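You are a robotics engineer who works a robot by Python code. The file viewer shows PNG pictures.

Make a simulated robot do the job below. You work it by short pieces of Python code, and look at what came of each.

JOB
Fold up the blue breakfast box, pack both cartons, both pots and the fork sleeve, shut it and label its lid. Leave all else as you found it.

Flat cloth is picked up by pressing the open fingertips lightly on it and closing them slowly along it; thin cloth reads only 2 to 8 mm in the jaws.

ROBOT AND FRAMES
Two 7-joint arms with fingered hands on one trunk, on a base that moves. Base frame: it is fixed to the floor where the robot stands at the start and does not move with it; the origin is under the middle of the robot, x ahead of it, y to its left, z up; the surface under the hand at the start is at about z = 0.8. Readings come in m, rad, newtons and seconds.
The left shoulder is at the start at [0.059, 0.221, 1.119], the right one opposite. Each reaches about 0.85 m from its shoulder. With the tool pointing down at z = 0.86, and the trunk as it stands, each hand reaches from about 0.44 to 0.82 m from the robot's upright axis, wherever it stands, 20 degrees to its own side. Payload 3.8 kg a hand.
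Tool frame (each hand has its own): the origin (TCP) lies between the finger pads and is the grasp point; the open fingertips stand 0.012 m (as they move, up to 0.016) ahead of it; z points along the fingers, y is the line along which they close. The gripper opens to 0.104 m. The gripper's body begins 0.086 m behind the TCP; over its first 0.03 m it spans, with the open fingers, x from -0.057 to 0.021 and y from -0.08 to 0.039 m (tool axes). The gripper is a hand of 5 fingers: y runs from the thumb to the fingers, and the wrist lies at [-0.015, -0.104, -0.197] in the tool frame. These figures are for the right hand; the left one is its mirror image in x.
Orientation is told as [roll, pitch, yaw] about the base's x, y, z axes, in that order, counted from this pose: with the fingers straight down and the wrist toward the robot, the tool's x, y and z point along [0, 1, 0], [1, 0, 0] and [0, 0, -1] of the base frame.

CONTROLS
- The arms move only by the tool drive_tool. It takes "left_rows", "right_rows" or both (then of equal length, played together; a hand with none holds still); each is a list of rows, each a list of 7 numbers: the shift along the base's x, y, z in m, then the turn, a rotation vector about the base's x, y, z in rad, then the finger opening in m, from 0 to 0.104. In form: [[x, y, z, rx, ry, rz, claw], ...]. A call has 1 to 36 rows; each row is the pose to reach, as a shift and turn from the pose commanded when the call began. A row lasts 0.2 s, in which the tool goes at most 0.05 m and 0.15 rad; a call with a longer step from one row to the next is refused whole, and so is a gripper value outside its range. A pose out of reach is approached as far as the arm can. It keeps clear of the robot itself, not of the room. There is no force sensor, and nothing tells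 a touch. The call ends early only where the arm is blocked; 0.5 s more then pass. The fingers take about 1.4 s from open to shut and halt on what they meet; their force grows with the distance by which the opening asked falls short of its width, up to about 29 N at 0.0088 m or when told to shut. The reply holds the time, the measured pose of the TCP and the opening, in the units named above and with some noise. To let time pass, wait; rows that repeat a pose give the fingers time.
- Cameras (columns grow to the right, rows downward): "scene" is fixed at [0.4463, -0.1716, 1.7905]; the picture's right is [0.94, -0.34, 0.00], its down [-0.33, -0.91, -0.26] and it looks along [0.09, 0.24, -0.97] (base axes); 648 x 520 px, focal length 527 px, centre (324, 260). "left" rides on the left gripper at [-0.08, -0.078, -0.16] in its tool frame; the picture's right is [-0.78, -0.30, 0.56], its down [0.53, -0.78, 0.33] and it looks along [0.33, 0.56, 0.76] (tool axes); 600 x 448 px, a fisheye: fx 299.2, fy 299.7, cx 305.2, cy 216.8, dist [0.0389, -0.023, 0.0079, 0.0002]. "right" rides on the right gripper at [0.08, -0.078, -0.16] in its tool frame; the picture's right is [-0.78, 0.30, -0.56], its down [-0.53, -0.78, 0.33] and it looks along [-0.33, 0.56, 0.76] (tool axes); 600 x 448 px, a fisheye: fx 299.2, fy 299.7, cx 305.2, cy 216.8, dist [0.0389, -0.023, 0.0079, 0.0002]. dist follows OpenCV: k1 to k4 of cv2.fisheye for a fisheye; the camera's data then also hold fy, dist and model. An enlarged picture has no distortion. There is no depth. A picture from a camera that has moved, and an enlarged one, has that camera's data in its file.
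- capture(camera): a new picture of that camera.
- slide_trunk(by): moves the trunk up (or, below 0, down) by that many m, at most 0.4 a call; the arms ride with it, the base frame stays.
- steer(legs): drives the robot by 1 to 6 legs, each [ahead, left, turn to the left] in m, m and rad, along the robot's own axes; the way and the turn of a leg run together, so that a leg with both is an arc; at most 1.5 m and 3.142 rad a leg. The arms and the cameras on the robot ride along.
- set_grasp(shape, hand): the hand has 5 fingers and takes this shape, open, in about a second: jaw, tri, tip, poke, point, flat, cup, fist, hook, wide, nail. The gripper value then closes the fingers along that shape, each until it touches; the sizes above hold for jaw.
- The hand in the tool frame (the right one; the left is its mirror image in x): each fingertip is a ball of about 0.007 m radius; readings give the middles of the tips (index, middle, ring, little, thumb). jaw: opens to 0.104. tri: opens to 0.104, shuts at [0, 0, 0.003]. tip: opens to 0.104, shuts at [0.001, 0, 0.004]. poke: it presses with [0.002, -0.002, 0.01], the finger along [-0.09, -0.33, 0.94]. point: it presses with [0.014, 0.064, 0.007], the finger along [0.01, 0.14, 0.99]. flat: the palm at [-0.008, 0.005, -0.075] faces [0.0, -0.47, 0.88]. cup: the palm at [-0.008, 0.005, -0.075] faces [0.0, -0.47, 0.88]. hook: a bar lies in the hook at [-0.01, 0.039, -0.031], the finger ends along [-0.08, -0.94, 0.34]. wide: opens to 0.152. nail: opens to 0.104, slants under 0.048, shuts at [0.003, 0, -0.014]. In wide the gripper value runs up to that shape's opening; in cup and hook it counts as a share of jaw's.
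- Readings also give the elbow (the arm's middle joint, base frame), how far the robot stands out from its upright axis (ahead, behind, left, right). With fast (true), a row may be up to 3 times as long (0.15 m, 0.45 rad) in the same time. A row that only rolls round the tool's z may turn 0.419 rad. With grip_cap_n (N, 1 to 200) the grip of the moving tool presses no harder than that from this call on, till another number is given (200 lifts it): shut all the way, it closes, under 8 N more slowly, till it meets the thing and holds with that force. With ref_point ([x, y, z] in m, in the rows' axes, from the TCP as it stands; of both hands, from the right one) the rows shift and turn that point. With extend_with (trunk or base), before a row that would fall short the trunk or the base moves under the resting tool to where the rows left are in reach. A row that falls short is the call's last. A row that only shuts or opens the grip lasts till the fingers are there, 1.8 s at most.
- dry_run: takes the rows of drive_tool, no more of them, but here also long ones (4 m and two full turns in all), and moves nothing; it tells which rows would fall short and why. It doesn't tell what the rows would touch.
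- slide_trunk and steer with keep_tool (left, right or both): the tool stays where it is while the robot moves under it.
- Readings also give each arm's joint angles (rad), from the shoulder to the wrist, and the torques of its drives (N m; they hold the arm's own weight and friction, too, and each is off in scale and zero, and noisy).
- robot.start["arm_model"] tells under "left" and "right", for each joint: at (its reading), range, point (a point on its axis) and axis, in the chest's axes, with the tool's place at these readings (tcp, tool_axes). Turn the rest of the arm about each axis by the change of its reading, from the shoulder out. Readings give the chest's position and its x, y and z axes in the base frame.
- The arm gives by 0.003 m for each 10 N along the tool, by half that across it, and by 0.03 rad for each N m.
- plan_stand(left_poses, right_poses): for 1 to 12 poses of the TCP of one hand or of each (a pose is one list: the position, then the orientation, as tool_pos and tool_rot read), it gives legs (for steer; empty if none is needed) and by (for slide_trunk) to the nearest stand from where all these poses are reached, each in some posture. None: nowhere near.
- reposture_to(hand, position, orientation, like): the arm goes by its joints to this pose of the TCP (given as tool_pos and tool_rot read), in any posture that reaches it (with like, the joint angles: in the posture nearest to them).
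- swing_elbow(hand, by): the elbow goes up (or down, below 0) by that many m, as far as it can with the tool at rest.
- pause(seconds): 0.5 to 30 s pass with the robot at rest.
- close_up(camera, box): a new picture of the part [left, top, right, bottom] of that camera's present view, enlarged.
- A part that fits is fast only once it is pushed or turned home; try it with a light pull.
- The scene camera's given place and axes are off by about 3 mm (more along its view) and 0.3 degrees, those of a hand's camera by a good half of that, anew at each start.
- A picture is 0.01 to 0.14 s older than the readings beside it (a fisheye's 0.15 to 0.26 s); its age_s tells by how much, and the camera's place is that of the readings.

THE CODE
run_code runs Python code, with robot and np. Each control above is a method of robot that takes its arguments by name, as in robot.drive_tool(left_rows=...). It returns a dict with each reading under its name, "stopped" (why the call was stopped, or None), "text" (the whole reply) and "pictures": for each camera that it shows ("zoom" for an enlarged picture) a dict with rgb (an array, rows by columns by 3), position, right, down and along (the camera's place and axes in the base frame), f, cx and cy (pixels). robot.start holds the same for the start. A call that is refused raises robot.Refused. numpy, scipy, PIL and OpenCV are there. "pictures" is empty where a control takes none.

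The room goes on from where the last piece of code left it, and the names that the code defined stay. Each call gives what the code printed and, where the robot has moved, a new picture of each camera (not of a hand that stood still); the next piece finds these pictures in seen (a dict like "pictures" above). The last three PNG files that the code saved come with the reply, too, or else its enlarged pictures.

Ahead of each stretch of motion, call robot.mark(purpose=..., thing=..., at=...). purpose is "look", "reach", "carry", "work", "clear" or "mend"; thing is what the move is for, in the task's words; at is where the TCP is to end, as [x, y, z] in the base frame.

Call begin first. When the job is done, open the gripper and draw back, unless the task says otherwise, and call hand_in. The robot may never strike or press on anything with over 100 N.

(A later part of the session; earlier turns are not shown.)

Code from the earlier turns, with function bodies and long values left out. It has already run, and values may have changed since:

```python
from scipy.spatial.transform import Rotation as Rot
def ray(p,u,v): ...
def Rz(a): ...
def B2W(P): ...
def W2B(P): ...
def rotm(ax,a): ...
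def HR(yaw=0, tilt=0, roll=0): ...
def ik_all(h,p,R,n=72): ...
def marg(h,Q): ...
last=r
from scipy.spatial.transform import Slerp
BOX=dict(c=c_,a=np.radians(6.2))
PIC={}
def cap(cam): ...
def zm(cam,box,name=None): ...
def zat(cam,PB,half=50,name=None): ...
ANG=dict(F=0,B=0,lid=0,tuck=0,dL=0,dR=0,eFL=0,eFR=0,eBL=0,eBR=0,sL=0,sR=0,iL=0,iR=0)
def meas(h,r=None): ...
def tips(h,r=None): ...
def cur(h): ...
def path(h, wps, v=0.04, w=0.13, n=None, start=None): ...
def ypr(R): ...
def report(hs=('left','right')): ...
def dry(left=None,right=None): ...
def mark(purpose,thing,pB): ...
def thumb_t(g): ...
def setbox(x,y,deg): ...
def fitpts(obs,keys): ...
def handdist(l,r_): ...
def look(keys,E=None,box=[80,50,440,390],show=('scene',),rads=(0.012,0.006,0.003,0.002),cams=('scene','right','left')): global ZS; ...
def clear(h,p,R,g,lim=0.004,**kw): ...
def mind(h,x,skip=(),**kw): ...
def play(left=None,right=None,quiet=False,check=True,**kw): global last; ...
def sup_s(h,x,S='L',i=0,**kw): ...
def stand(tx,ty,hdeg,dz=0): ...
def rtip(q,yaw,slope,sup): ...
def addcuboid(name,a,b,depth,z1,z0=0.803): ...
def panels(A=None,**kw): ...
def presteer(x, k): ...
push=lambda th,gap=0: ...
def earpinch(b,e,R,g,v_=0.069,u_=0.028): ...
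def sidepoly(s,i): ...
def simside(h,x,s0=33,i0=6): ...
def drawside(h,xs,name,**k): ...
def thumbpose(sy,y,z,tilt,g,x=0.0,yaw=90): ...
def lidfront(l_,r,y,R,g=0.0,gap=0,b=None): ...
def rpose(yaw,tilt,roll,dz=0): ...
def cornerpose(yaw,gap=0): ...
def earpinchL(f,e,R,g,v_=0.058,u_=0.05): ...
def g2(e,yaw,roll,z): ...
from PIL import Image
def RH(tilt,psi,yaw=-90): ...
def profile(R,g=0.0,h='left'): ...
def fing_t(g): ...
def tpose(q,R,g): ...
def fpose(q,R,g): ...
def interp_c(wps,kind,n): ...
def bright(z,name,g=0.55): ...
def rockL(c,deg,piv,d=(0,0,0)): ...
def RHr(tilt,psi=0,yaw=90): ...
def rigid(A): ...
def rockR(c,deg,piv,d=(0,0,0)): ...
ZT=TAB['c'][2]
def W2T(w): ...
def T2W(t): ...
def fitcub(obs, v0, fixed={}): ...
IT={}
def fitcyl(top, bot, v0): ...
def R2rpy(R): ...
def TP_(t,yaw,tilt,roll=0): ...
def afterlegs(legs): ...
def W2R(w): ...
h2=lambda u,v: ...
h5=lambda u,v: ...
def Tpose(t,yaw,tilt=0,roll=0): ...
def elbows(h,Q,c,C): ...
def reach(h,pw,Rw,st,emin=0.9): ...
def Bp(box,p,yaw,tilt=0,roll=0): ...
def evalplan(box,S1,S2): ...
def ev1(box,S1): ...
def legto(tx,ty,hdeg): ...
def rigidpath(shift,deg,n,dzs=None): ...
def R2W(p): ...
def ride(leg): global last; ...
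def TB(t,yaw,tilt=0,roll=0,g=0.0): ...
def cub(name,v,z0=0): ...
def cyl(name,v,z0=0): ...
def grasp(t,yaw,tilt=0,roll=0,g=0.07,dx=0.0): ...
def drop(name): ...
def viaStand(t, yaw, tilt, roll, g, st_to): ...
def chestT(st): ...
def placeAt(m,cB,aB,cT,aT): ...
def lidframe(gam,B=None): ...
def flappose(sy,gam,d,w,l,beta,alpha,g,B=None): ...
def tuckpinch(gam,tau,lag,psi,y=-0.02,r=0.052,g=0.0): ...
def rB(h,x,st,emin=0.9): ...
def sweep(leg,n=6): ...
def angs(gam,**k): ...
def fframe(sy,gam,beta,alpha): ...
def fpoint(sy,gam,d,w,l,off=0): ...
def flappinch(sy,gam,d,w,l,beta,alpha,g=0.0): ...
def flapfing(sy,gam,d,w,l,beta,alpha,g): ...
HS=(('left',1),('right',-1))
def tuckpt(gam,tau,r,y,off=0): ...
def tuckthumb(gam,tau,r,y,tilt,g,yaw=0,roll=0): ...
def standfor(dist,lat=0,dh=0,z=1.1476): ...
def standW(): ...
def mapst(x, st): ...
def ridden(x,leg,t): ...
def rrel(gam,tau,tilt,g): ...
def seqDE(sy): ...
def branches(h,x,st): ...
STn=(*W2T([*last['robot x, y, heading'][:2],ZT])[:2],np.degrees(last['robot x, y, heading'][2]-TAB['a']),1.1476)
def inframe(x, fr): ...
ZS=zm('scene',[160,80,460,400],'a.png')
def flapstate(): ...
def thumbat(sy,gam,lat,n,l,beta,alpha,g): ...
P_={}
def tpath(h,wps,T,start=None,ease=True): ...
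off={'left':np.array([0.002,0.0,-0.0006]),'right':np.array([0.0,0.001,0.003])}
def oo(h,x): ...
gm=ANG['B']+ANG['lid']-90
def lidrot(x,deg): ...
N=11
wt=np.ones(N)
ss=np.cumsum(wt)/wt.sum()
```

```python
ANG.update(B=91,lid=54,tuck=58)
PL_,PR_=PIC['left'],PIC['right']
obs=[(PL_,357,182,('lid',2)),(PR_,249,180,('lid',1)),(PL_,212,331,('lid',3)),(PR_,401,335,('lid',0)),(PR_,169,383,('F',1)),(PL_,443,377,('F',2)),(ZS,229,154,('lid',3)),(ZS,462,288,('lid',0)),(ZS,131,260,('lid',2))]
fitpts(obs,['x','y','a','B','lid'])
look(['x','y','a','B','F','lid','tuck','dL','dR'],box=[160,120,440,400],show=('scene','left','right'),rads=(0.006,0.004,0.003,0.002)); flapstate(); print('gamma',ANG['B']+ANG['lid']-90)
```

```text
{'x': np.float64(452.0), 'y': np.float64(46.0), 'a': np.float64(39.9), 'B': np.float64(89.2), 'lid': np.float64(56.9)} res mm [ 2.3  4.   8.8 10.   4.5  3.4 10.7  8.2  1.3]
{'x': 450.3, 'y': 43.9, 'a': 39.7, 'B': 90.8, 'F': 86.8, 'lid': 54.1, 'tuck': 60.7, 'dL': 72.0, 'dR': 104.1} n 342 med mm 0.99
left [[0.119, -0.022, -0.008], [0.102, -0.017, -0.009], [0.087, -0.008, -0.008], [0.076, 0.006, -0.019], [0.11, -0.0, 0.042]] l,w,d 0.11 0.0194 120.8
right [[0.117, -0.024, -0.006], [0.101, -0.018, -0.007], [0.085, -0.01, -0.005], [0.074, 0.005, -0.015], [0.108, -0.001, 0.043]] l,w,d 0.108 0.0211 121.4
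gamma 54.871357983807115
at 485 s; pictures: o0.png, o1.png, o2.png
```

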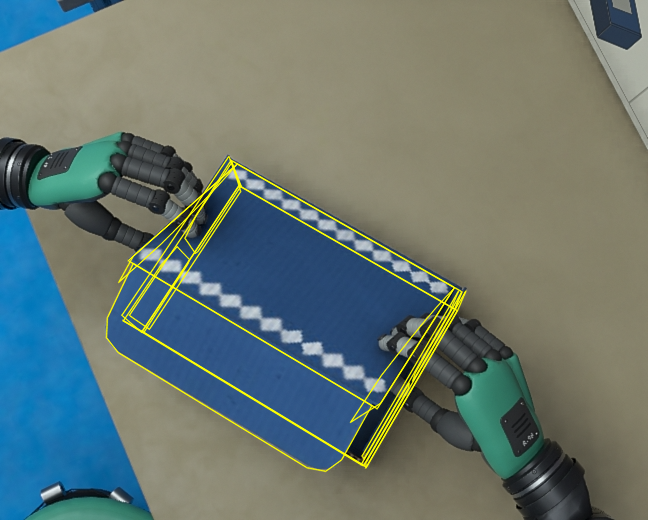

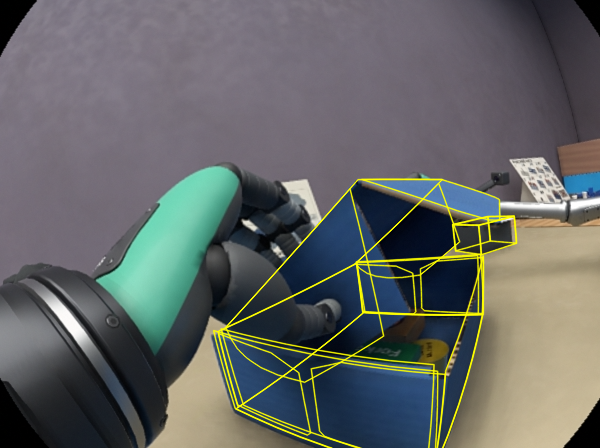

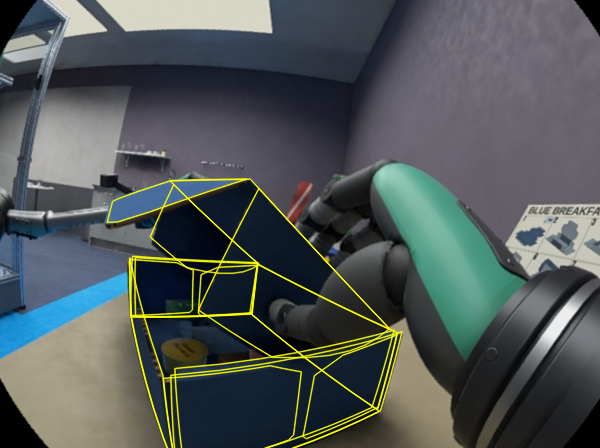

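```python
ANG['dL']=102; gm=ANG['B']+ANG['lid']-90
def tuckcorner(gam,tau,a,r,y,dy=-0.012,dg=0.0,lift=0.0):
    o,el,en=lidframe(gam); Fq=o+el*(0.179-a)-en*0.0078+[0,y,0]; Tq=tuckpt(gam,tau,r,y-dy,0.0078); D=Fq-Tq; L=np.linalg.norm(D)
    R=HR(np.degrees(np.arctan2(D[1],D[0])),np.degrees(np.arcsin(D[2]/L)),0)
    return ((Fq+Tq)/2-R@[0,-0.0005,0.0035+lift],R,L-0.015+dg)
def offthumb(h,sy,deg,dgam):
    p,R,g=cur(h); o,el,en=lidframe(gm); q=p+R@fing_t(g); Q=rotm(el,np.radians(deg)); 
    if (Q@R@thumb_t(g)-Q@R@fing_t(g))[1]*sy<(R@thumb_t(g)-R@fing_t(g))[1]*sy: Q=Q.T
    return lidrot(fpose(q+[0,sy*0.007*np.radians(deg)*0,0],Q@R,g),dgam)
A_={h:offthumb(h,sy,16,3) for h,sy in HS}
for h,sy in HS: print(h,A_[h][0].round(3),ypr(A_[h][1]),clear(h,*A_[h],lim=0.012,**angs(58,dL=88,dR=88)))
YT2=-0.01
C0=tuckcorner(58,61,0.035,0.045,YT2); HV=tuckcorner(58,61,0.035,0.045,YT2,dg=0.006,lift=0.03)
print([(x[0].round(3),ypr(x[1]),round(x[2],3)) for x in (C0,tuckcorner(58,85,0.033,0.044,YT2),tuckcorner(58,106,0.0316,0.043,YT2),tuckcorner(70,106,0.0316,0.043,YT2))])
a=A_['right']; sl=Slerp([0,1],Rot.from_matrix([a[1],HV[1]]))
W=[a,(a[0]+[0.005,-0.035,0.03],sl(0.1).as_matrix(),0.048),(np.array([-0.03,-0.15,0.225]),sl(0.42).as_matrix(),0.056),(np.array([-0.055,-0.06,0.235]),sl(0.8).as_matrix(),0.064),HV]
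PR=tpath('right',W,[3,5,9.5,14,17]); PL=tpath('left',[A_['left'],A_['left']],[3,17])
print([mind('right',x,**angs(58,dL=88,dR=88)) for x in PR[3:]]); print(min(handdist(l,r) for l,r in zip(PL,PR)))
SF=[C0,tuckcorner(58,85,0.033,0.044,YT2),tuckcorner(58,106,0.0316,0.043,YT2),tuckcorner(70,106,0.0316,0.043,YT2),(np.array([-0.07,-0.01,0.10]),HR(-14,25,0),0.05)]
print([handdist(A_['left'],x) for x in SF[:3]]); print([branches('right',x,STn) for x in SF])
dry(PL,PR+SF)
```

```text
left [-0.005  0.121  0.133] [-57.7  45.7 -27.5] ['lid/idx 2', 'dL/th 4']
right [-0.007 -0.119  0.136] [59.4 44.7 26.8] ['lid/idx 2', 'dR/th 2']
[(array([-0.066, -0.004,  0.168]), array([-8.9,  2.3, -0. ]), np.float64(0.063)), (array([-0.062, -0.004,  0.16 ]), array([-10.5,  16.5,   0. ]), np.float64(0.054)), (array([-0.057, -0.004,  0.156]), array([-13.4,  29.3,   0. ]), np.float64(0.044)), (array([-0.069, -0.003,  0.124]), array([-15.5,  41. ,   0. ]), np.float64(0.044))]
[(0.007, 'lid/idx'), (0.025, 'lid/idx'), (0.04, 'lid/th'), (0.041, 'dR/th'), (0.043, 'dR/th'), (0.044, 'lid/th'), (0.044, 'lid/th'), (0.04, 'lid/th'), (0.036, 'lid/th'), (0.041, 'lid/th'), (0.047, 'lid/th'), (0.051, 'tuck/th'), (0.045, 'tuck/th'), (0.033, 'lid/mid'), (0.024, 'lid/mid')]
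(np.float64(0.1), 'idx', 'idx')
[(np.float64(0.093), 'idx', 'idx'), (np.float64(0.093), 'idx', 'idx'), (np.float64(0.094), 'idx', 'idx')]
[[(0.41, [2.1, 0.5, -1.9, 2.1, 1.1, -1.4, 1.8]), None, (0.41, [2.1, 0.5, -1.9, 2.1, -2.0, 1.4, -1.4])], [(0.3, [2.2, 0.4, -2.0, 2.2, 0.9, -1.5, 2.0]), None, (0.3, [2.2, 0.4, -2.0, 2.2, -2.3, 1.5, -1.1])], [(0.29, [2.1, 0.3, -2.1, 2.2, 0.7, -1.7, 2.2]), None, (0.29, [2.1, 0.3, -2.1, 2.2, -2.5, 1.7, -0.9])], [(0.32, [0.5, 0.3, -1.1, 2.2, -0.9, -1.7, 1.1]), None, (0.32, [0.5, 0.3, -1.1, 2.2, 2.3, 1.7, -2.0])], [(0.3, [2.1, 0.2, -2.2, 2.2, 0.7, -1.6, 2.4]), None, (0.3, [2.1, 0.2, -2.2, 2.2, -2.4, 1.6, -0.8])]]
23 every row is in reach
left fingertips at the last pose, as now bent (base frame): [[0.384, 0.118, 0.955], [0.393, 0.131, 0.949], [0.397, 0.147, 0.943], [0.403, 0.166, 0.948], [0.35, 0.136, 0.915]]
right fingertips at the last pose, as now bent (base frame): [[0.422, 0.007, 0.908], [0.427, -0.009, 0.908], [0.43, -0.026, 0.908], [0.434, -0.042, 0.921], [0.38, -0.02, 0.886]]
at 485 s; pictures: scene
```

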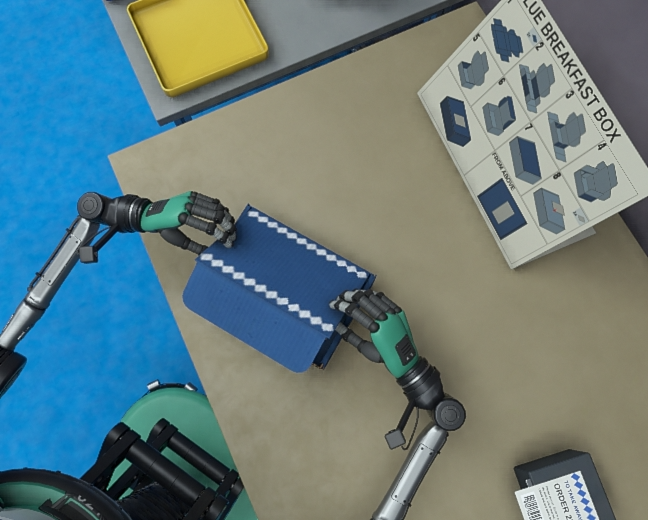

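```python
def steps(h,P):
    X=[cur(h)]+P; return round(max(np.linalg.norm(a[0]-b[0]) for a,b in zip(X,X[1:])),3),round(max(Rot.from_matrix(b[1]@a[1].T).magnitude() for a,b in zip(X,X[1:])),3)
print(steps('right',PR),steps('left',PL))
if steps('right',PR)[1]<0.149:
    mark('reach','tuck flap of the lid',HV[0])
    play(left=PL,right=PR)
    ANG.update(angs(58,dL=88,dR=88))
    look([],box=[160,120,440,400],show=('scene','left','right'))
```

```text
(np.float64(0.03), 0.135) (np.float64(0.003), 0.095)
t 489.5 rows 18
left p [-0.007   0.1204  0.1333] err [-1.8 -0.7  0.4] ypr [-58.1  45.4 -26.8] g 0.0418 q [0.487, 0.492, -0.134, 1.566, 1.925, -1.243, -0.929] tq [10.73, 4.78, 4.58, 5.27, 0.83, 0.04, -0.12]
right p [-0.0678 -0.0041  0.1951] err [-0.9 -0.2 -2.6] ypr [-9.3  2.5  0. ] g 0.0702 q [1.333, 0.429, -1.103, 2.094, 0.658, -1.946, 1.351] tq [13.09, -0.98, 7.22, 1.04, -0.73, 0.29, 0.1]
at 490 s; pictures: scene, right, left, o0.png, o1.png, o2.png
```

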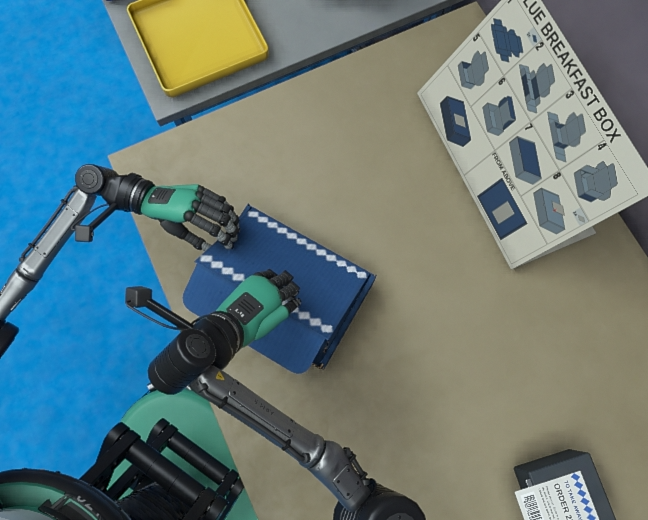

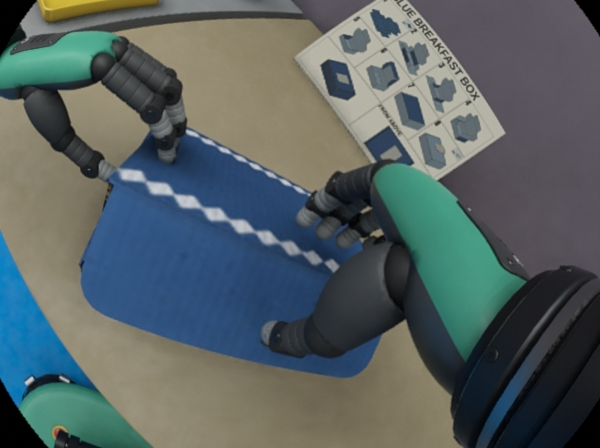

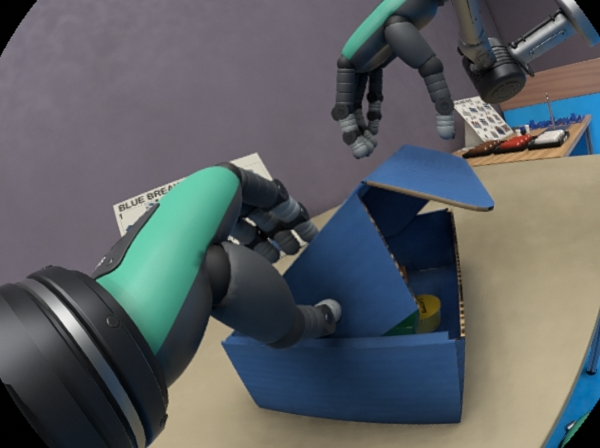

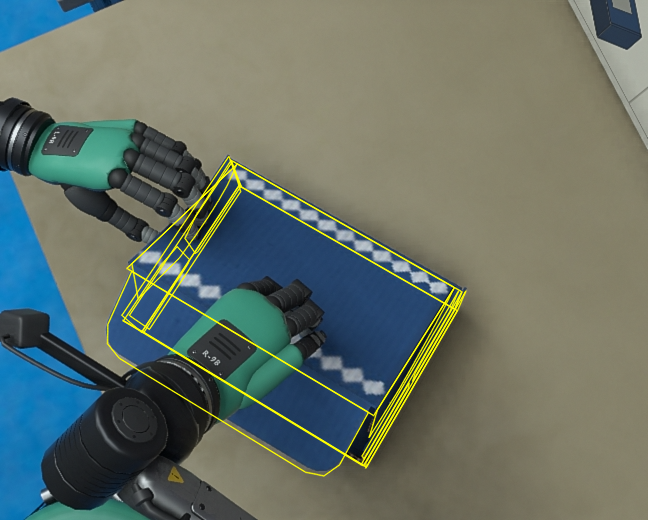

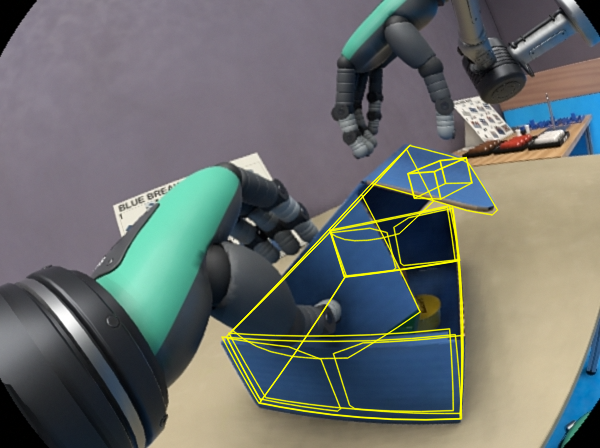

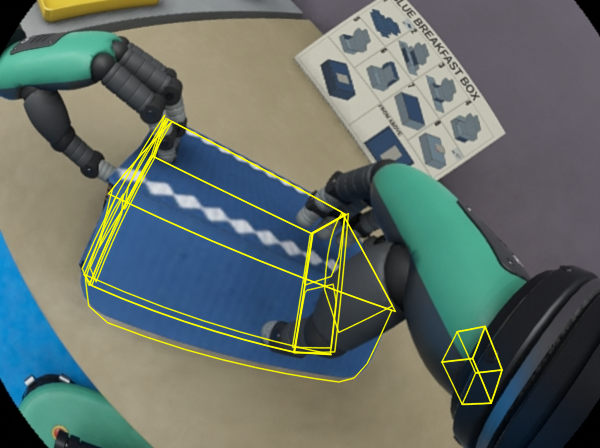

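```python
look(['x','y','a','B','F','lid','tuck'],box=[160,120,440,400],show=(),rads=(0.006,0.004,0.003,0.002)); gm=ANG['B']+ANG['lid']-90; print(gm)
off['right']=np.array([0.0008,0.0,0.002])
g1=gm+1.0
W=[tuckcorner(gm,61,0.035,0.045,YT2),tuckcorner(g1,73,0.034,0.0445,YT2,dg=-0.0007),tuckcorner(g1,85,0.033,0.044,YT2,dg=-0.0014),tuckcorner(g1,97,0.0323,0.0435,YT2,dg=-0.002),tuckcorner(g1,108,0.0316,0.043,YT2,dg=-0.0027)]
PR=tpath('right',[oo('right',x) for x in W],[3,5,7,9,11]); print(steps('right',PR),[round(x[2],4) for x in PR])
mark('work','tuck flap of the lid',PR[-1][0])
play(right=PR)
ANG.update(angs(g1,tuck=106))
look([],box=[160,120,440,400],show=('scene','left','right'))
```

```text
{'x': 447.6, 'y': 43.4, 'a': 40.4, 'B': 87.6, 'F': 87.9, 'lid': 59.1, 'tuck': 59.6} n 274 med mm 0.52
56.69926072518891
(np.float64(0.01), 0.07) [0.0679, 0.0659, 0.0639, 0.0617, 0.0592, 0.0565, 0.0538, 0.0509, 0.0481, 0.0452, 0.0422, 0.0408]
t 492.2 rows 12
right p [-0.0524 -0.0037  0.157 ] err [-1.8 -0.1 -1.6] ypr [-14.1  30.3   0.4] g 0.0454 q [1.323, 0.456, -1.496, 2.21, 0.04, -1.913, 1.585] tq [12.18, -0.38, 6.71, 0.7, -1.2, -0.09, 0.16]
at 492 s; pictures: scene, right, o0.png, o1.png, o2.png
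```

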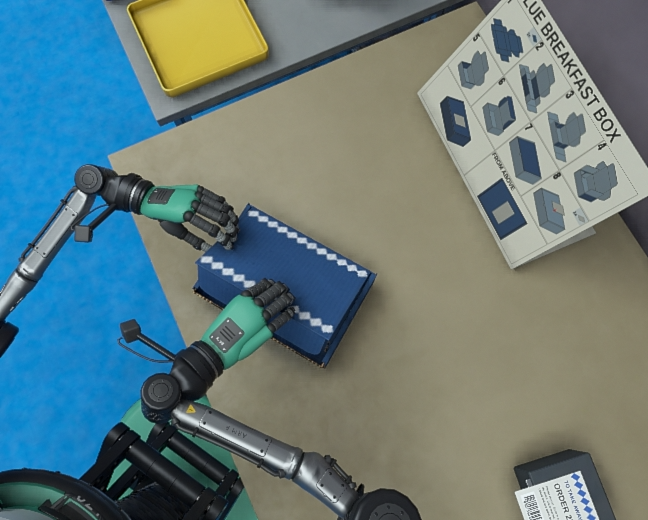

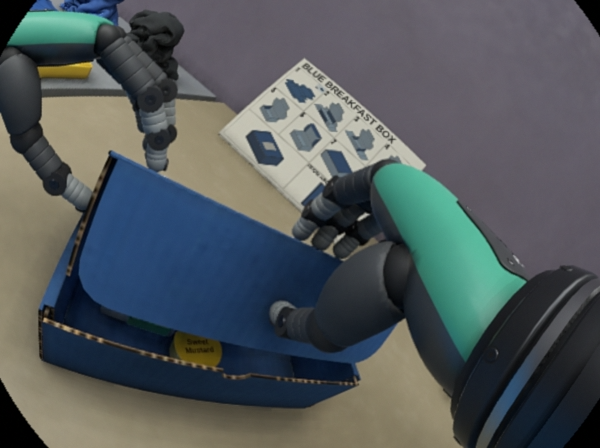

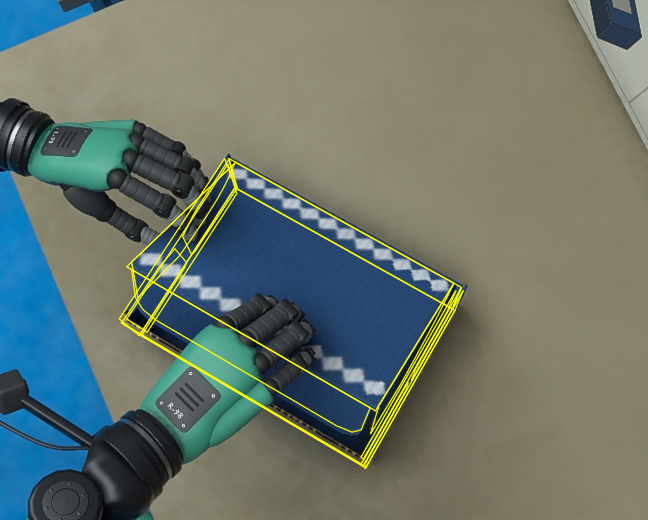

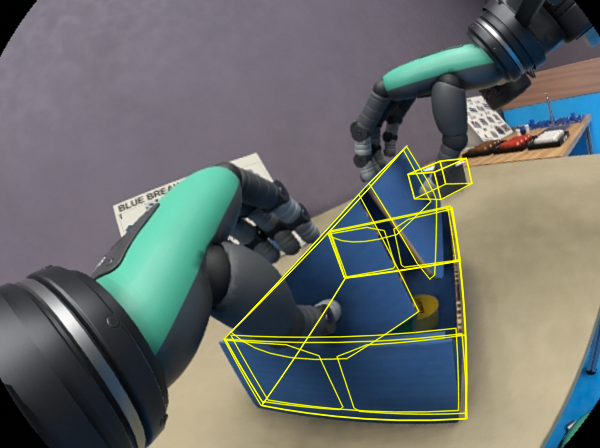

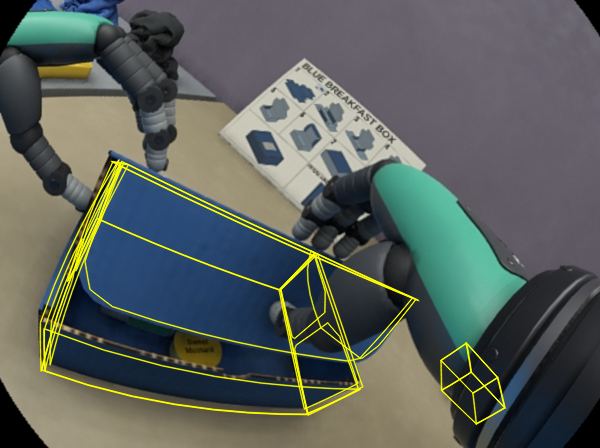

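```python
setbox(0.450,0.044,39.9); ANG.update(B=90,lid=57,F=87,tuck=104)
look(['x','y','a','B','F','lid','tuck'],box=[160,120,440,400],show=('left','right'),rads=(0.006,0.004,0.003,0.002)); gm=ANG['B']+ANG['lid']-90; print(gm)
for g_ in (gm,62,65,68,71):
    P=panels(**angs(g_)); print(g_,'tuck tip',P['tuck'][3].round(4),'front top',P['F'][1].round(4))
print(tips('right').round(4))
for g_ in (68,71,74):
    x=lidrot(meas('right'),g_-gm); print(g_,clear('right',*x,lim=0.012,**angs(g_)))
```

```text
{'x': 446.7, 'y': 47.3, 'a': 40.5, 'B': 88.7, 'F': 90.9, 'lid': 58.7, 'tuck': 102.3} n 384 med mm 0.68
57.34014961400962
57.34014961400962 tuck tip [-0.0838 -0.095   0.1081] front top [-0.0903 -0.13    0.0828]
62 tuck tip [-0.0853 -0.095   0.0937] front top [-0.0903 -0.13    0.0828]
65 tuck tip [-0.0856 -0.095   0.0843] front top [-0.0903 -0.13    0.0828]
68 tuck tip [-0.0854 -0.095   0.0749] front top [-0.0903 -0.13    0.0828]
71 tuck tip [-0.0848 -0.095   0.0656] front top [-0.0903 -0.13    0.0828]
[[-0.0269 -0.0082  0.1689]
 [-0.0298 -0.0247  0.1686]
 [-0.0329 -0.0405  0.1733]
 [-0.0465 -0.0531  0.1814]
 [-0.0768 -0.0012  0.139 ]]
68 ['lid/mid -3', 'tuck/th -3']
71 ['F/th 6', 'lid/mid -3', 'tuck/th -3']
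74 ['F/th -3', 'lid/mid -3', 'tuck/th -3']
at 492 s; pictures: o0.png, o1.png
```

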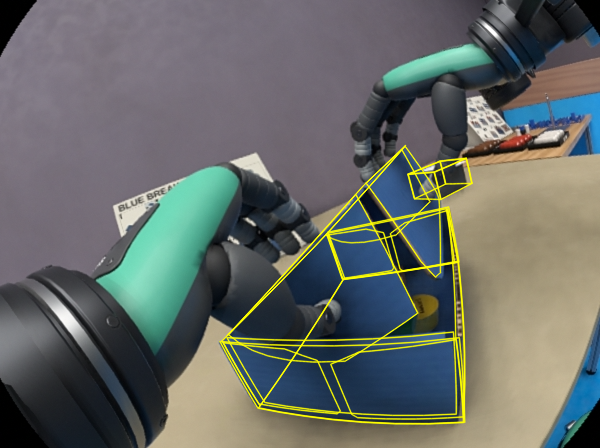

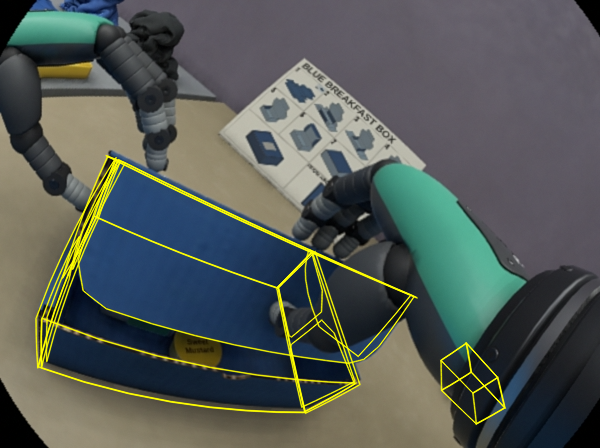

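```python
p,R,g=cur('right'); q=p+R@fing_t(g); x1=fpose(q,R,g-0.004)
PR=tpath('right',[lidrot(x1,3),lidrot(x1,8),lidrot(x1,70.5-gm)],[2,4,6])
PR=[(x[0],x[1],g-0.004) for x in PR]
pl,Rl,gl=cur('left'); LP=(np.array([-0.02,0.23,0.17]),fframe(1,45,22,15),0.05)
PL=tpath('left',[(pl+[0.003,0.02,0.01],Rl,gl),LP],[2,6]); print(steps('left',PL),steps('right',PR),[mind('left',x) for x in PL])
mark('work','lid and tuck flap',PR[-1][0])
play(left=PL,right=PR)
ANG.update(angs(70,tuck=105))
look([],box=[160,120,440,400],show=('left','right'))
```

```text
(np.float64(0.03), 0.098) (np.float64(0.008), 0.045) [(0.002, 'dL/th'), (0.007, 'lid/idx'), (0.013, 'lid/idx'), (0.026, 'lid/idx'), (0.048, 'dL/idx'), (0.075, 'lid/idx'), (0.091, 'dL/idx')]
t 494.7 rows 7
left p [-0.0231  0.2296  0.1699] err [-3.1 -0.4 -0.1] ypr [-30.2  41.3 -53.6] g 0.0491 q [0.283, 0.613, 0.152, 1.625, 2.119, -1.255, -0.642] tq [9.71, 7.68, 5.12, 5.01, 1.09, 0.39, -0.16]
right p [-0.0664 -0.0076  0.1229] err [-1.9 -0.1 -1.9] ypr [-16.8  43.1   4.8] g 0.0445 q [1.278, 0.454, -1.742, 2.197, -0.326, -1.93, 1.752] tq [10.9, 0.13, 6.48, 1.82, -0.88, -0.18, 0.16]
at 495 s; pictures: scene, right, left, o0.png, o1.png
```

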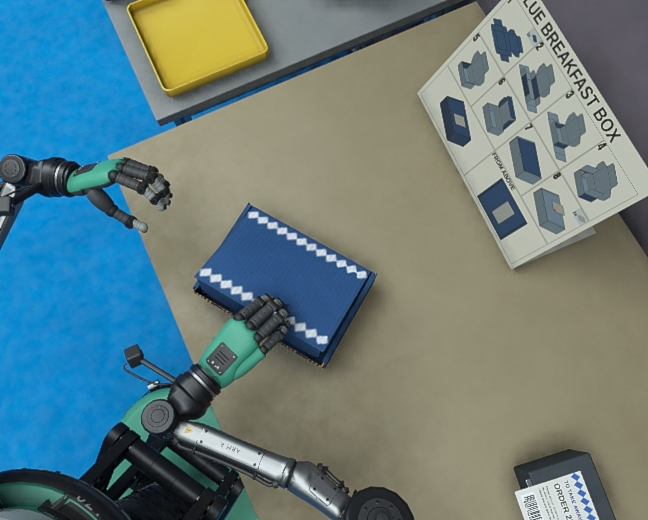

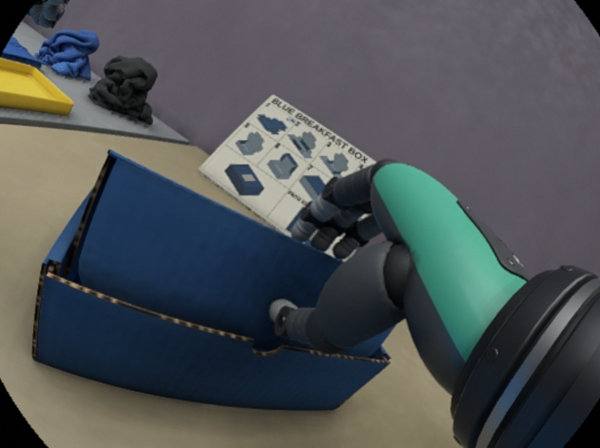

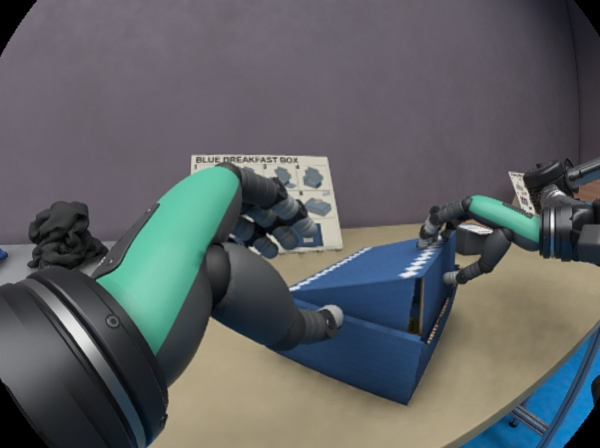

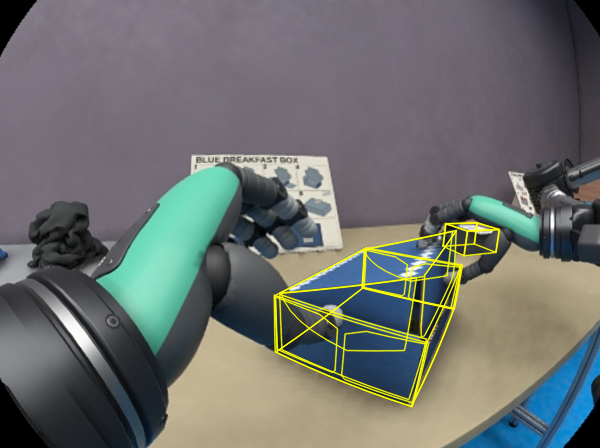

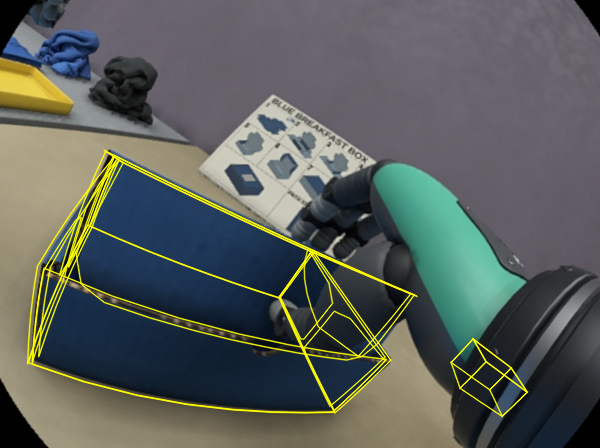

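```python
look(['x','y','a','B','F','lid'],box=[160,120,440,400],show=(),rads=(0.006,0.004,0.003,0.002)); gm=ANG['B']+ANG['lid']-90; print(gm)
o,el,en=lidframe(gm); t=tips('right'); print('tips l,n',((t-o)@el).round(4),((t-o)@en).round(4))
p,R,g=cur('right'); q=p+R@fing_t(g+0.007)
def fq(dg): return lidrot((q,np.eye(3)),dg)[0]
W=[fpose(fq(1)+[0.0005,0,0],HR(-16,37,3),0.062),fpose(fq(9)+[0.001,0,0],HR(-14,31,1),0.066),fpose(fq(91-gm)+[0.002,0,-0.0005],HR(-12,26,0),0.066)]
PR=tpath('right',W,[2.5,5,8.5]); print(steps('right',PR),[round(x[2],3) for x in PR]); print((W[-1][0]+W[-1][1]@fing_t(0.066)).round(4))
print([clear('right',*x,lim=0.012,**angs(g_,tuck=t_)) for x,g_,t_ in zip(W,(gm+1,gm+9,91),(97,93,90))])
dry(right=PR)
```

```text
{'x': 444.9, 'y': 49.4, 'a': 40.4, 'B': 89.0, 'F': 91.1, 'lid': 70.8} n 283 med mm 0.7
69.87187652269816
tips l,n [0.1466 0.1498 0.1547 0.1712 0.1734] [-0.0072 -0.0058 -0.0078 -0.0063  0.0428]
(np.float64(0.009), 0.047) [0.042, 0.053, 0.062, 0.064, 0.066, 0.066, 0.066, 0.066, 0.066]
[-0.0516 -0.0169  0.0887]
[['F/th 7', 'lid/mid -1', 'tuck/th 6'], ['lid/mid -0'], ['lid/idx -0']]
9 every row is in reach
right fingertips at the last pose, as now bent (base frame): [[0.403, 0.002, 0.885], [0.413, -0.012, 0.885], [0.421, -0.026, 0.89], [0.419, -0.045, 0.898], [0.361, -0.027, 0.861]]
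at 495 s; pictures: scene, 1313_zoom.png
```

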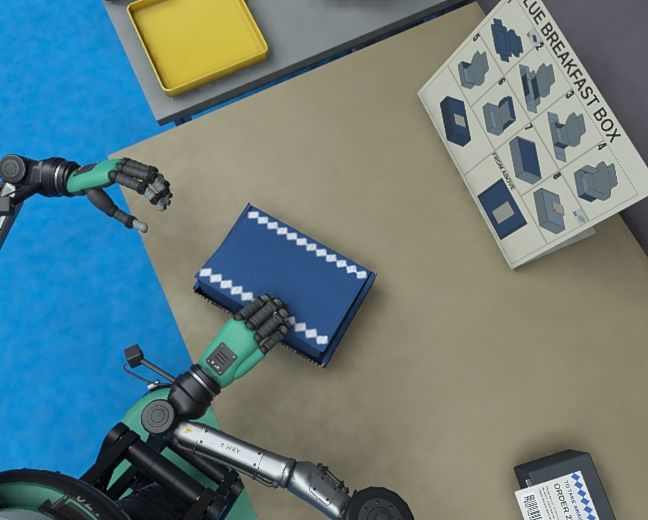

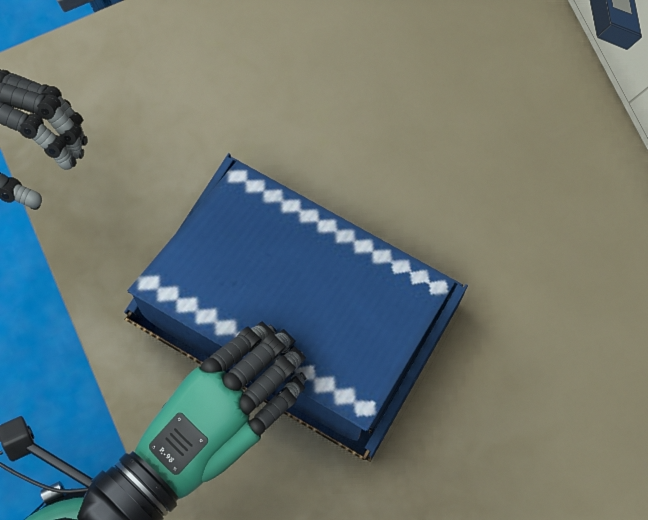

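```python
mark('work','lid of the box',PR[-1][0])
play(right=PR); print(tips('right').round(4))
ANG.update(angs(90,tuck=90))
look([],box=[160,150,420,400],show=('scene',))
zat('left',np.array([-0.03,0.06,0.06]),80,'b.png'); Image.fromarray(PIC['right']['rgb']).save('c.png')
```

```text
t 497.0 rows 9
right p [-0.0883 -0.0097  0.0721] err [ 0.2 -0.7 -2.6] ypr [-12.4  26.7   0.5] g 0.0679 q [1.196, 0.49, -1.642, 2.213, -0.077, -1.85, 1.695] tq [10.03, -0.5, 5.57, 3.31, -0.55, -0.07, 0.15]
[[-0.0506 -0.0111  0.0865]
 [-0.0516 -0.0288  0.0879]
 [-0.06   -0.0441  0.0889]
 [-0.0653 -0.0576  0.1011]
 [-0.1232 -0.0025  0.0506]]
at 497 s; pictures: scene, right, o0.png, b.png, c.png
```

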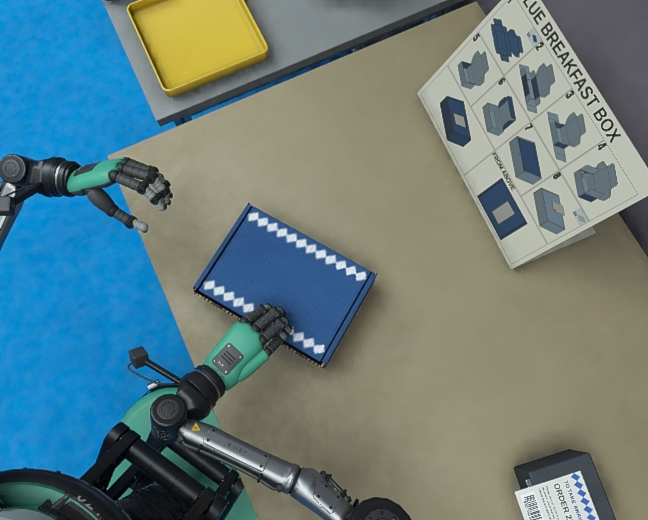

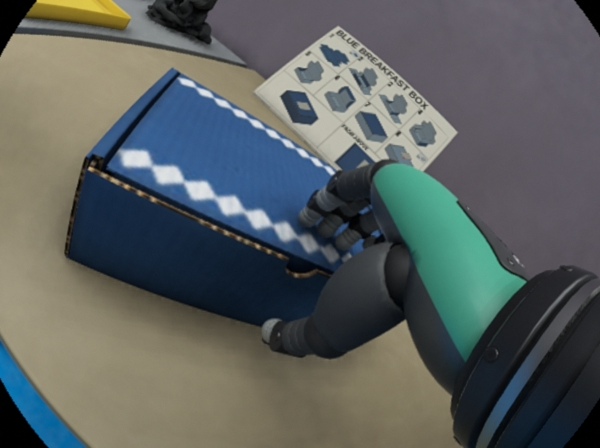

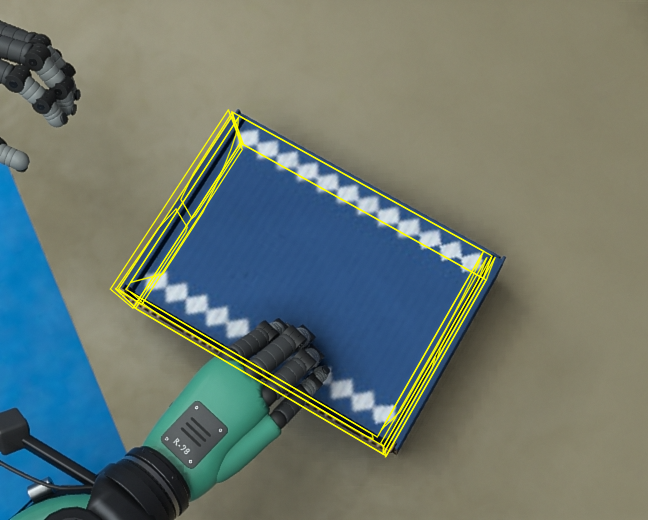

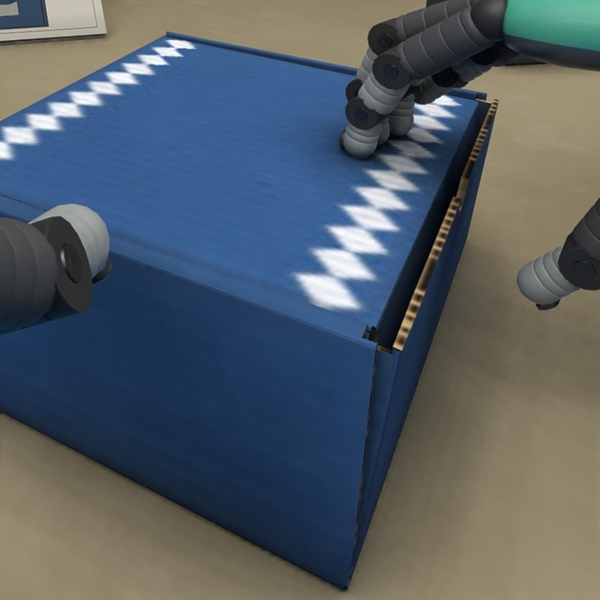

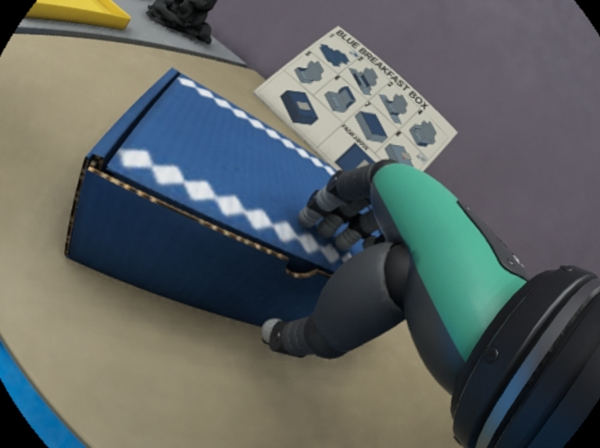

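```python
print(IT['disp']); cap('scene')
zd=zm('scene',[500,435,606,520],'a.png')
zc=zm('scene',[440,150,590,270],'b.png')
cap('right'); zr=zm('right',[340,90,470,190],'c.png')
```

```text
[ 0.35543836 -0.68476672 -9.21504492  0.1063516   0.14        0.07367318]
at 497 s; pictures: a.png, b.png, c.png
```

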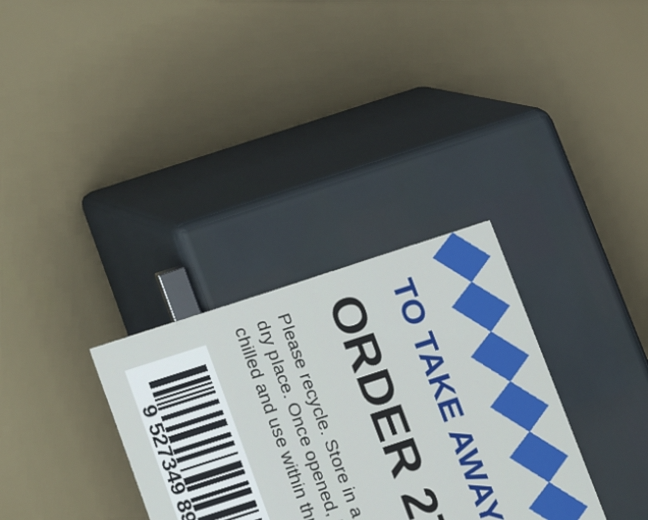

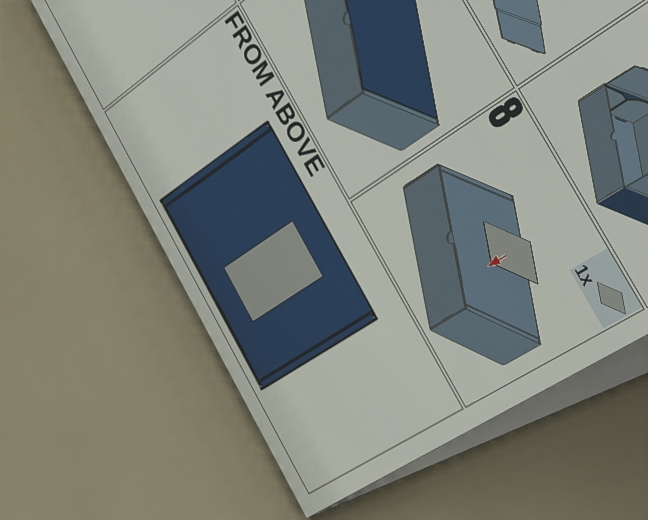

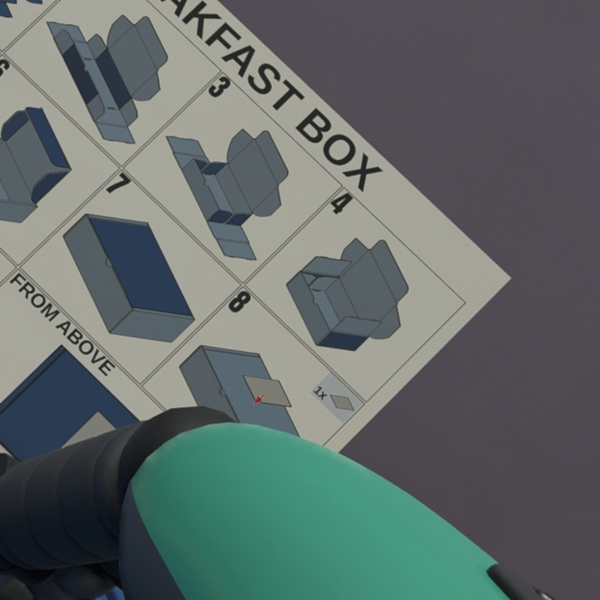

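```python
def onT(p,u,v,z):
    o,d=ray(p,u,v); return W2T(o+d*(ZT+z-o[2])/d[2])
for z in (0.074,0.078):
    c1,c2=onT(zd,90,348,z),onT(zd,490,221,z); c3=onT(zd,150,519,z); lp=onT(zd,174,321,z-0.002); print(c1.round(4),c2.round(4),np.linalg.norm(c2-c1).round(4),np.degrees(np.arctan2(*(c2-c1)[1::-1])).round(1),np.degrees(np.arctan2(*(c3-c1)[1::-1])).round(1),np.linalg.norm(lp-c1).round(4))
c1,c2=onT(zd,90,348,0.076),onT(zd,490,221,0.076); ux=(c2-c1)/np.linalg.norm(c2-c1); uy=np.cross([0,0,1],ux); LYAW=np.degrees(np.arctan2(ux[1],ux[0]))
E0=c1-uy*0.038; print(E0,LYAW,last['right_elbow'])
PRE=TB(E0-ux*0.05+[0,0,0.02],LYAW,56,0,0.035)
p,R,g=cur('right'); sl=Slerp([0,1],Rot.from_matrix([R,PRE[1]]))
W=[(p+[-0.004,-0.005,0.04],R,g),(p+[-0.01,-0.08,0.085],sl(0.2).as_matrix(),0.06),((p+PRE[0])/2+[-0.01,-0.06,0.085],sl(0.6).as_matrix(),0.045),PRE]
PR=path('right',W,v=0.042,w=0.1); print(len(PR),steps('right',PR),[mind('right',x) for x in PR[1:]],branches('right',PRE,STn))
dry(right=PR)
```

```text
[ 0.2782 -0.6221  0.074 ] [ 0.3898 -0.6416  0.074 ] 0.1133 -10.0 -100.0 0.0243
[ 0.2772 -0.6209  0.078 ] [ 0.3883 -0.6404  0.078 ] 0.1128 -10.0 -100.0 0.0242
[ 0.27115329 -0.65892703  0.076     ] -9.952174341438141 [0.4485, -0.3609, 1.0127]
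15 (np.float64(0.044), 0.069) [(0.036, 'F/th'), (0.051, 'F/th'), (0.058, 'F/th'), (0.06, 'sR/th'), (0.072, 'sR/th'), (0.098, 'sR/th'), (0.131, 'sR/th'), (0.14, 'table/th'), (0.139, 'table/th'), (0.131, 'table/th'), (0.117, 'table/th'), (0.098, 'table/th'), (0.076, 'table/wrist'), (0.061, 'table/wrist')] [(0.22, [-0.9, 0.8, 0.4, 2.3, -1.0, -1.0, 1.9]), None, (0.22, [-0.9, 0.8, 0.4, 2.3, 2.2, 1.0, -1.3])]
15 right hand would fall short: row 5, 6, 7, 8, 9, 10, 11, 12, 13, 14, 15 (row 5: joint 4, 6 at its end (1 is at the shoulder); short by 0.02 m and 0.017 rad; another posture of the arm reaches the last pose; with extend_with the robot looks for a place from which the rows are in reach)
right fingertips at the last pose, as now bent (base frame): [[0.662, -0.433, 0.928], [0.663, -0.45, 0.931], [0.657, -0.466, 0.93], [0.647, -0.481, 0.938], [0.616, -0.436, 0.861]]
at 497 s; pictures: scene
```

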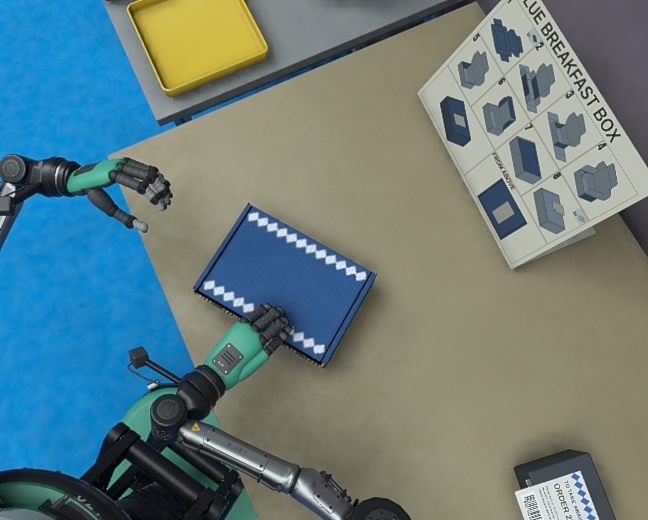

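```python
def family(h,x,st=None):
    st=st or STn; c,C=chestT(st); Q=ik_all(h,C.T@(B2W(x[0])-c),C.T@Rz(BOX['a'])@x[1],n=48); Q=Q[(Q[:,1]>-0.1)&(Q[:,1]<1.9)&(Q[:,0]<2.4)&(Q[:,5]<0)]
    E=W2T(elbows(h,Q,c,C)); m=marg(h,Q)
    for q,e,mm in zip(Q,E,m):
        if mm>0: print('  ',q.round(2),e.round(3),round(mm,2))
GR=TB(E0+ux*0.016,LYAW,57,0,0.0); PRE=TB(E0-ux*0.025+[0,0,0.003],LYAW,57,0,0.035)
print('grasp'); family('right',GR); print('pre'); family('right',PRE)
print(W2T(last['right_elbow']))
def azpath(a,b,bulge,zs,gs,ts):
    S=W2B(R2W(np.array([0.05,-0.221,1.0]))); A=a[0]-S; B_=b[0]-S; a0,a1=np.arctan2(A[1],A[0]),np.arctan2(B_[1],B_[0]); r0,r1=np.hypot(*A[:2]),np.hypot(*B_[:2]); sl=Slerp([0,1],Rot.from_matrix([a[1],b[1]])); out=[]
    for t,bu,z,g in zip(ts,bulge,zs,gs):
        an=a0+(a1-a0)*t; r=r0+(r1-r0)*t+bu; out.append((np.array([S[0]+r*np.cos(an),S[1]+r*np.sin(an),z]),sl(t).as_matrix(),g))
    return out,(r0,r1)
c=cur('right'); M,rr=azpath(c,PRE,[0.015,0.04,0.03],[0.15,0.14,0.10],[0.06,0.045,0.038],[0.12,0.45,0.8]); print(rr)
PR=path('right',[(c[0]+[-0.002,-0.003,0.035],c[1],c[2])]+M+[PRE],v=0.042,w=0.1); print(len(PR),steps('right',PR),[mind('right',x) for x in PR[1:]])
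dry(right=PR+[GR])
```

```text
grasp
   [-1.09  1.38  0.47  2.04 -0.77 -1.3   2.25] [-0.094 -0.842  0.299] 0.06
   [-0.9   1.27  0.35  2.04 -0.82 -1.23  2.17] [-0.116 -0.846  0.276] 0.26
   [-0.79  1.16  0.3   2.04 -0.87 -1.15  2.1 ] [-0.137 -0.846  0.251] 0.36
   [-0.71  1.05  0.29  2.04 -0.92 -1.06  2.02] [-0.158 -0.842  0.226] 0.44
   [-0.65  0.94  0.3   2.04 -0.96 -0.98  1.95] [-0.177 -0.834  0.202] 0.47
   [-0.59  0.83  0.32  2.04 -0.99 -0.89  1.88] [-0.195 -0.822  0.178] 0.47
   [-0.54  0.71  0.34  2.04 -1.02 -0.8   1.8 ] [-0.212 -0.806  0.155] 0.47
   [-0.49  0.61  0.37  2.04 -1.04 -0.71  1.72] [-0.226 -0.787  0.133] 0.47
   [-0.44  0.5   0.4   2.04 -1.04 -0.62  1.64] [-0.238 -0.764  0.114] 0.47
   [-0.39  0.39  0.43  2.04 -1.04 -0.53  1.54] [-0.248 -0.739  0.096] 0.47
   [-0.33  0.28  0.48  2.04 -1.01 -0.44  1.42] [-0.255 -0.711  0.081] 0.47
   [-0.27  0.18  0.52  2.04 -0.95 -0.35  1.27] [-0.26  -0.682  0.068] 0.47
   [-0.21  0.08  0.57  2.04 -0.81 -0.27  1.04] [-0.262 -0.651  0.058] 0.47
   [-0.15 -0.01  0.63  2.04 -0.55 -0.2   0.69] [-0.26  -0.619  0.052] 0.39
   [ 1.87 -0.01  2.52  2.04  0.53 -1.54 -2.47] [ 0.045 -0.441  0.359] 0.05
   [-0.52  1.86 -0.35  2.04 -0.51 -1.55  2.59] [-0.012 -0.786  0.38 ] 0.41
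   [-0.32  1.76 -0.48  2.04 -0.58 -1.5   2.5 ] [-0.031 -0.805  0.363] 0.47
   [ 0.24  1.67 -0.98  2.04 -0.65 -1.44  2.42] [-0.052 -0.821  0.343] 0.47
   [ 1.52  1.67 -2.2   2.04 -0.71 -1.37  2.33] [-0.073 -0.834  0.322] 0.36
pre
   [-1.05  1.22  0.43  2.17 -0.87 -1.3   2.15] [-0.135 -0.854  0.281] 0.1
   [-0.93  1.11  0.37  2.17 -0.92 -1.21  2.08] [-0.159 -0.853  0.257] 0.22
   [-0.85  1.    0.35  2.17 -0.97 -1.12  2.01] [-0.183 -0.849  0.233] 0.31
   [-0.78  0.88  0.34  2.17 -1.01 -1.03  1.94] [-0.205 -0.84   0.209] 0.34
   [-0.72  0.77  0.35  2.17 -1.04 -0.94  1.88] [-0.225 -0.827  0.185] 0.34
   [-0.66  0.65  0.36  2.17 -1.07 -0.84  1.81] [-0.244 -0.81   0.163] 0.34
   [-0.61  0.54  0.38  2.17 -1.09 -0.75  1.73] [-0.26  -0.79   0.141] 0.34
   [-0.56  0.43  0.41  2.17 -1.1  -0.65  1.65] [-0.275 -0.766  0.122] 0.34
   [-0.5   0.32  0.44  2.17 -1.1  -0.55  1.57] [-0.286 -0.739  0.105] 0.34
   [-0.45  0.21  0.47  2.17 -1.08 -0.45  1.46] [-0.295 -0.71   0.089] 0.34
   [-0.39  0.1   0.51  2.17 -1.02 -0.36  1.32] [-0.3   -0.679  0.077] 0.34
   [-0.33 -0.    0.56  2.17 -0.9  -0.27  1.12] [-0.302 -0.647  0.067] 0.34
   [ 1.88 -0.04  2.56  2.17  0.57 -1.64 -2.44] [ 0.04  -0.432  0.361] 0.0
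   [-0.41  1.86 -0.5   2.17 -0.55 -1.66  2.57] [-0.019 -0.792  0.383] 0.34
   [-0.11  1.76 -0.74  2.17 -0.62 -1.6   2.47] [-0.041 -0.812  0.366] 0.34
   [ 0.58  1.69 -1.38  2.17 -0.7  -1.53  2.39] [-0.064 -0.829  0.347] 0.34
   [ 1.47  1.72 -2.21  2.17 -0.76 -1.46  2.31] [-0.087 -0.841  0.326] 0.34
[ 0.04261687 -0.55455746  0.2089    ]
(np.float64(0.4385826831847447), np.float64(0.4677381917784591))
16 (np.float64(0.048), 0.057) [(0.026, 'F/th'), (0.036, 'lid/th'), (0.036, 'lid/th'), (0.033, 'iR/th'), (0.041, 'sR/th'), (0.071, 'sR/th1'), (0.1, 'sR/th2'), (0.088, 'sR/cam'), (0.081, 'sR/cam'), (0.085, 'table/th'), (0.076, 'table/th'), (0.048, 'disp3/ring'), (0.035, 'dispT/mid'), (0.037, 'disp3/mid'), (0.04, 'table/wrist')]
17 every row is in reach
right fingertips at the last pose, as now bent (base frame): [[0.727, -0.438, 0.909], [0.728, -0.455, 0.911], [0.722, -0.47, 0.911], [0.712, -0.485, 0.919], [0.683, -0.44, 0.841]]
at 497 s; pictures: scene
```

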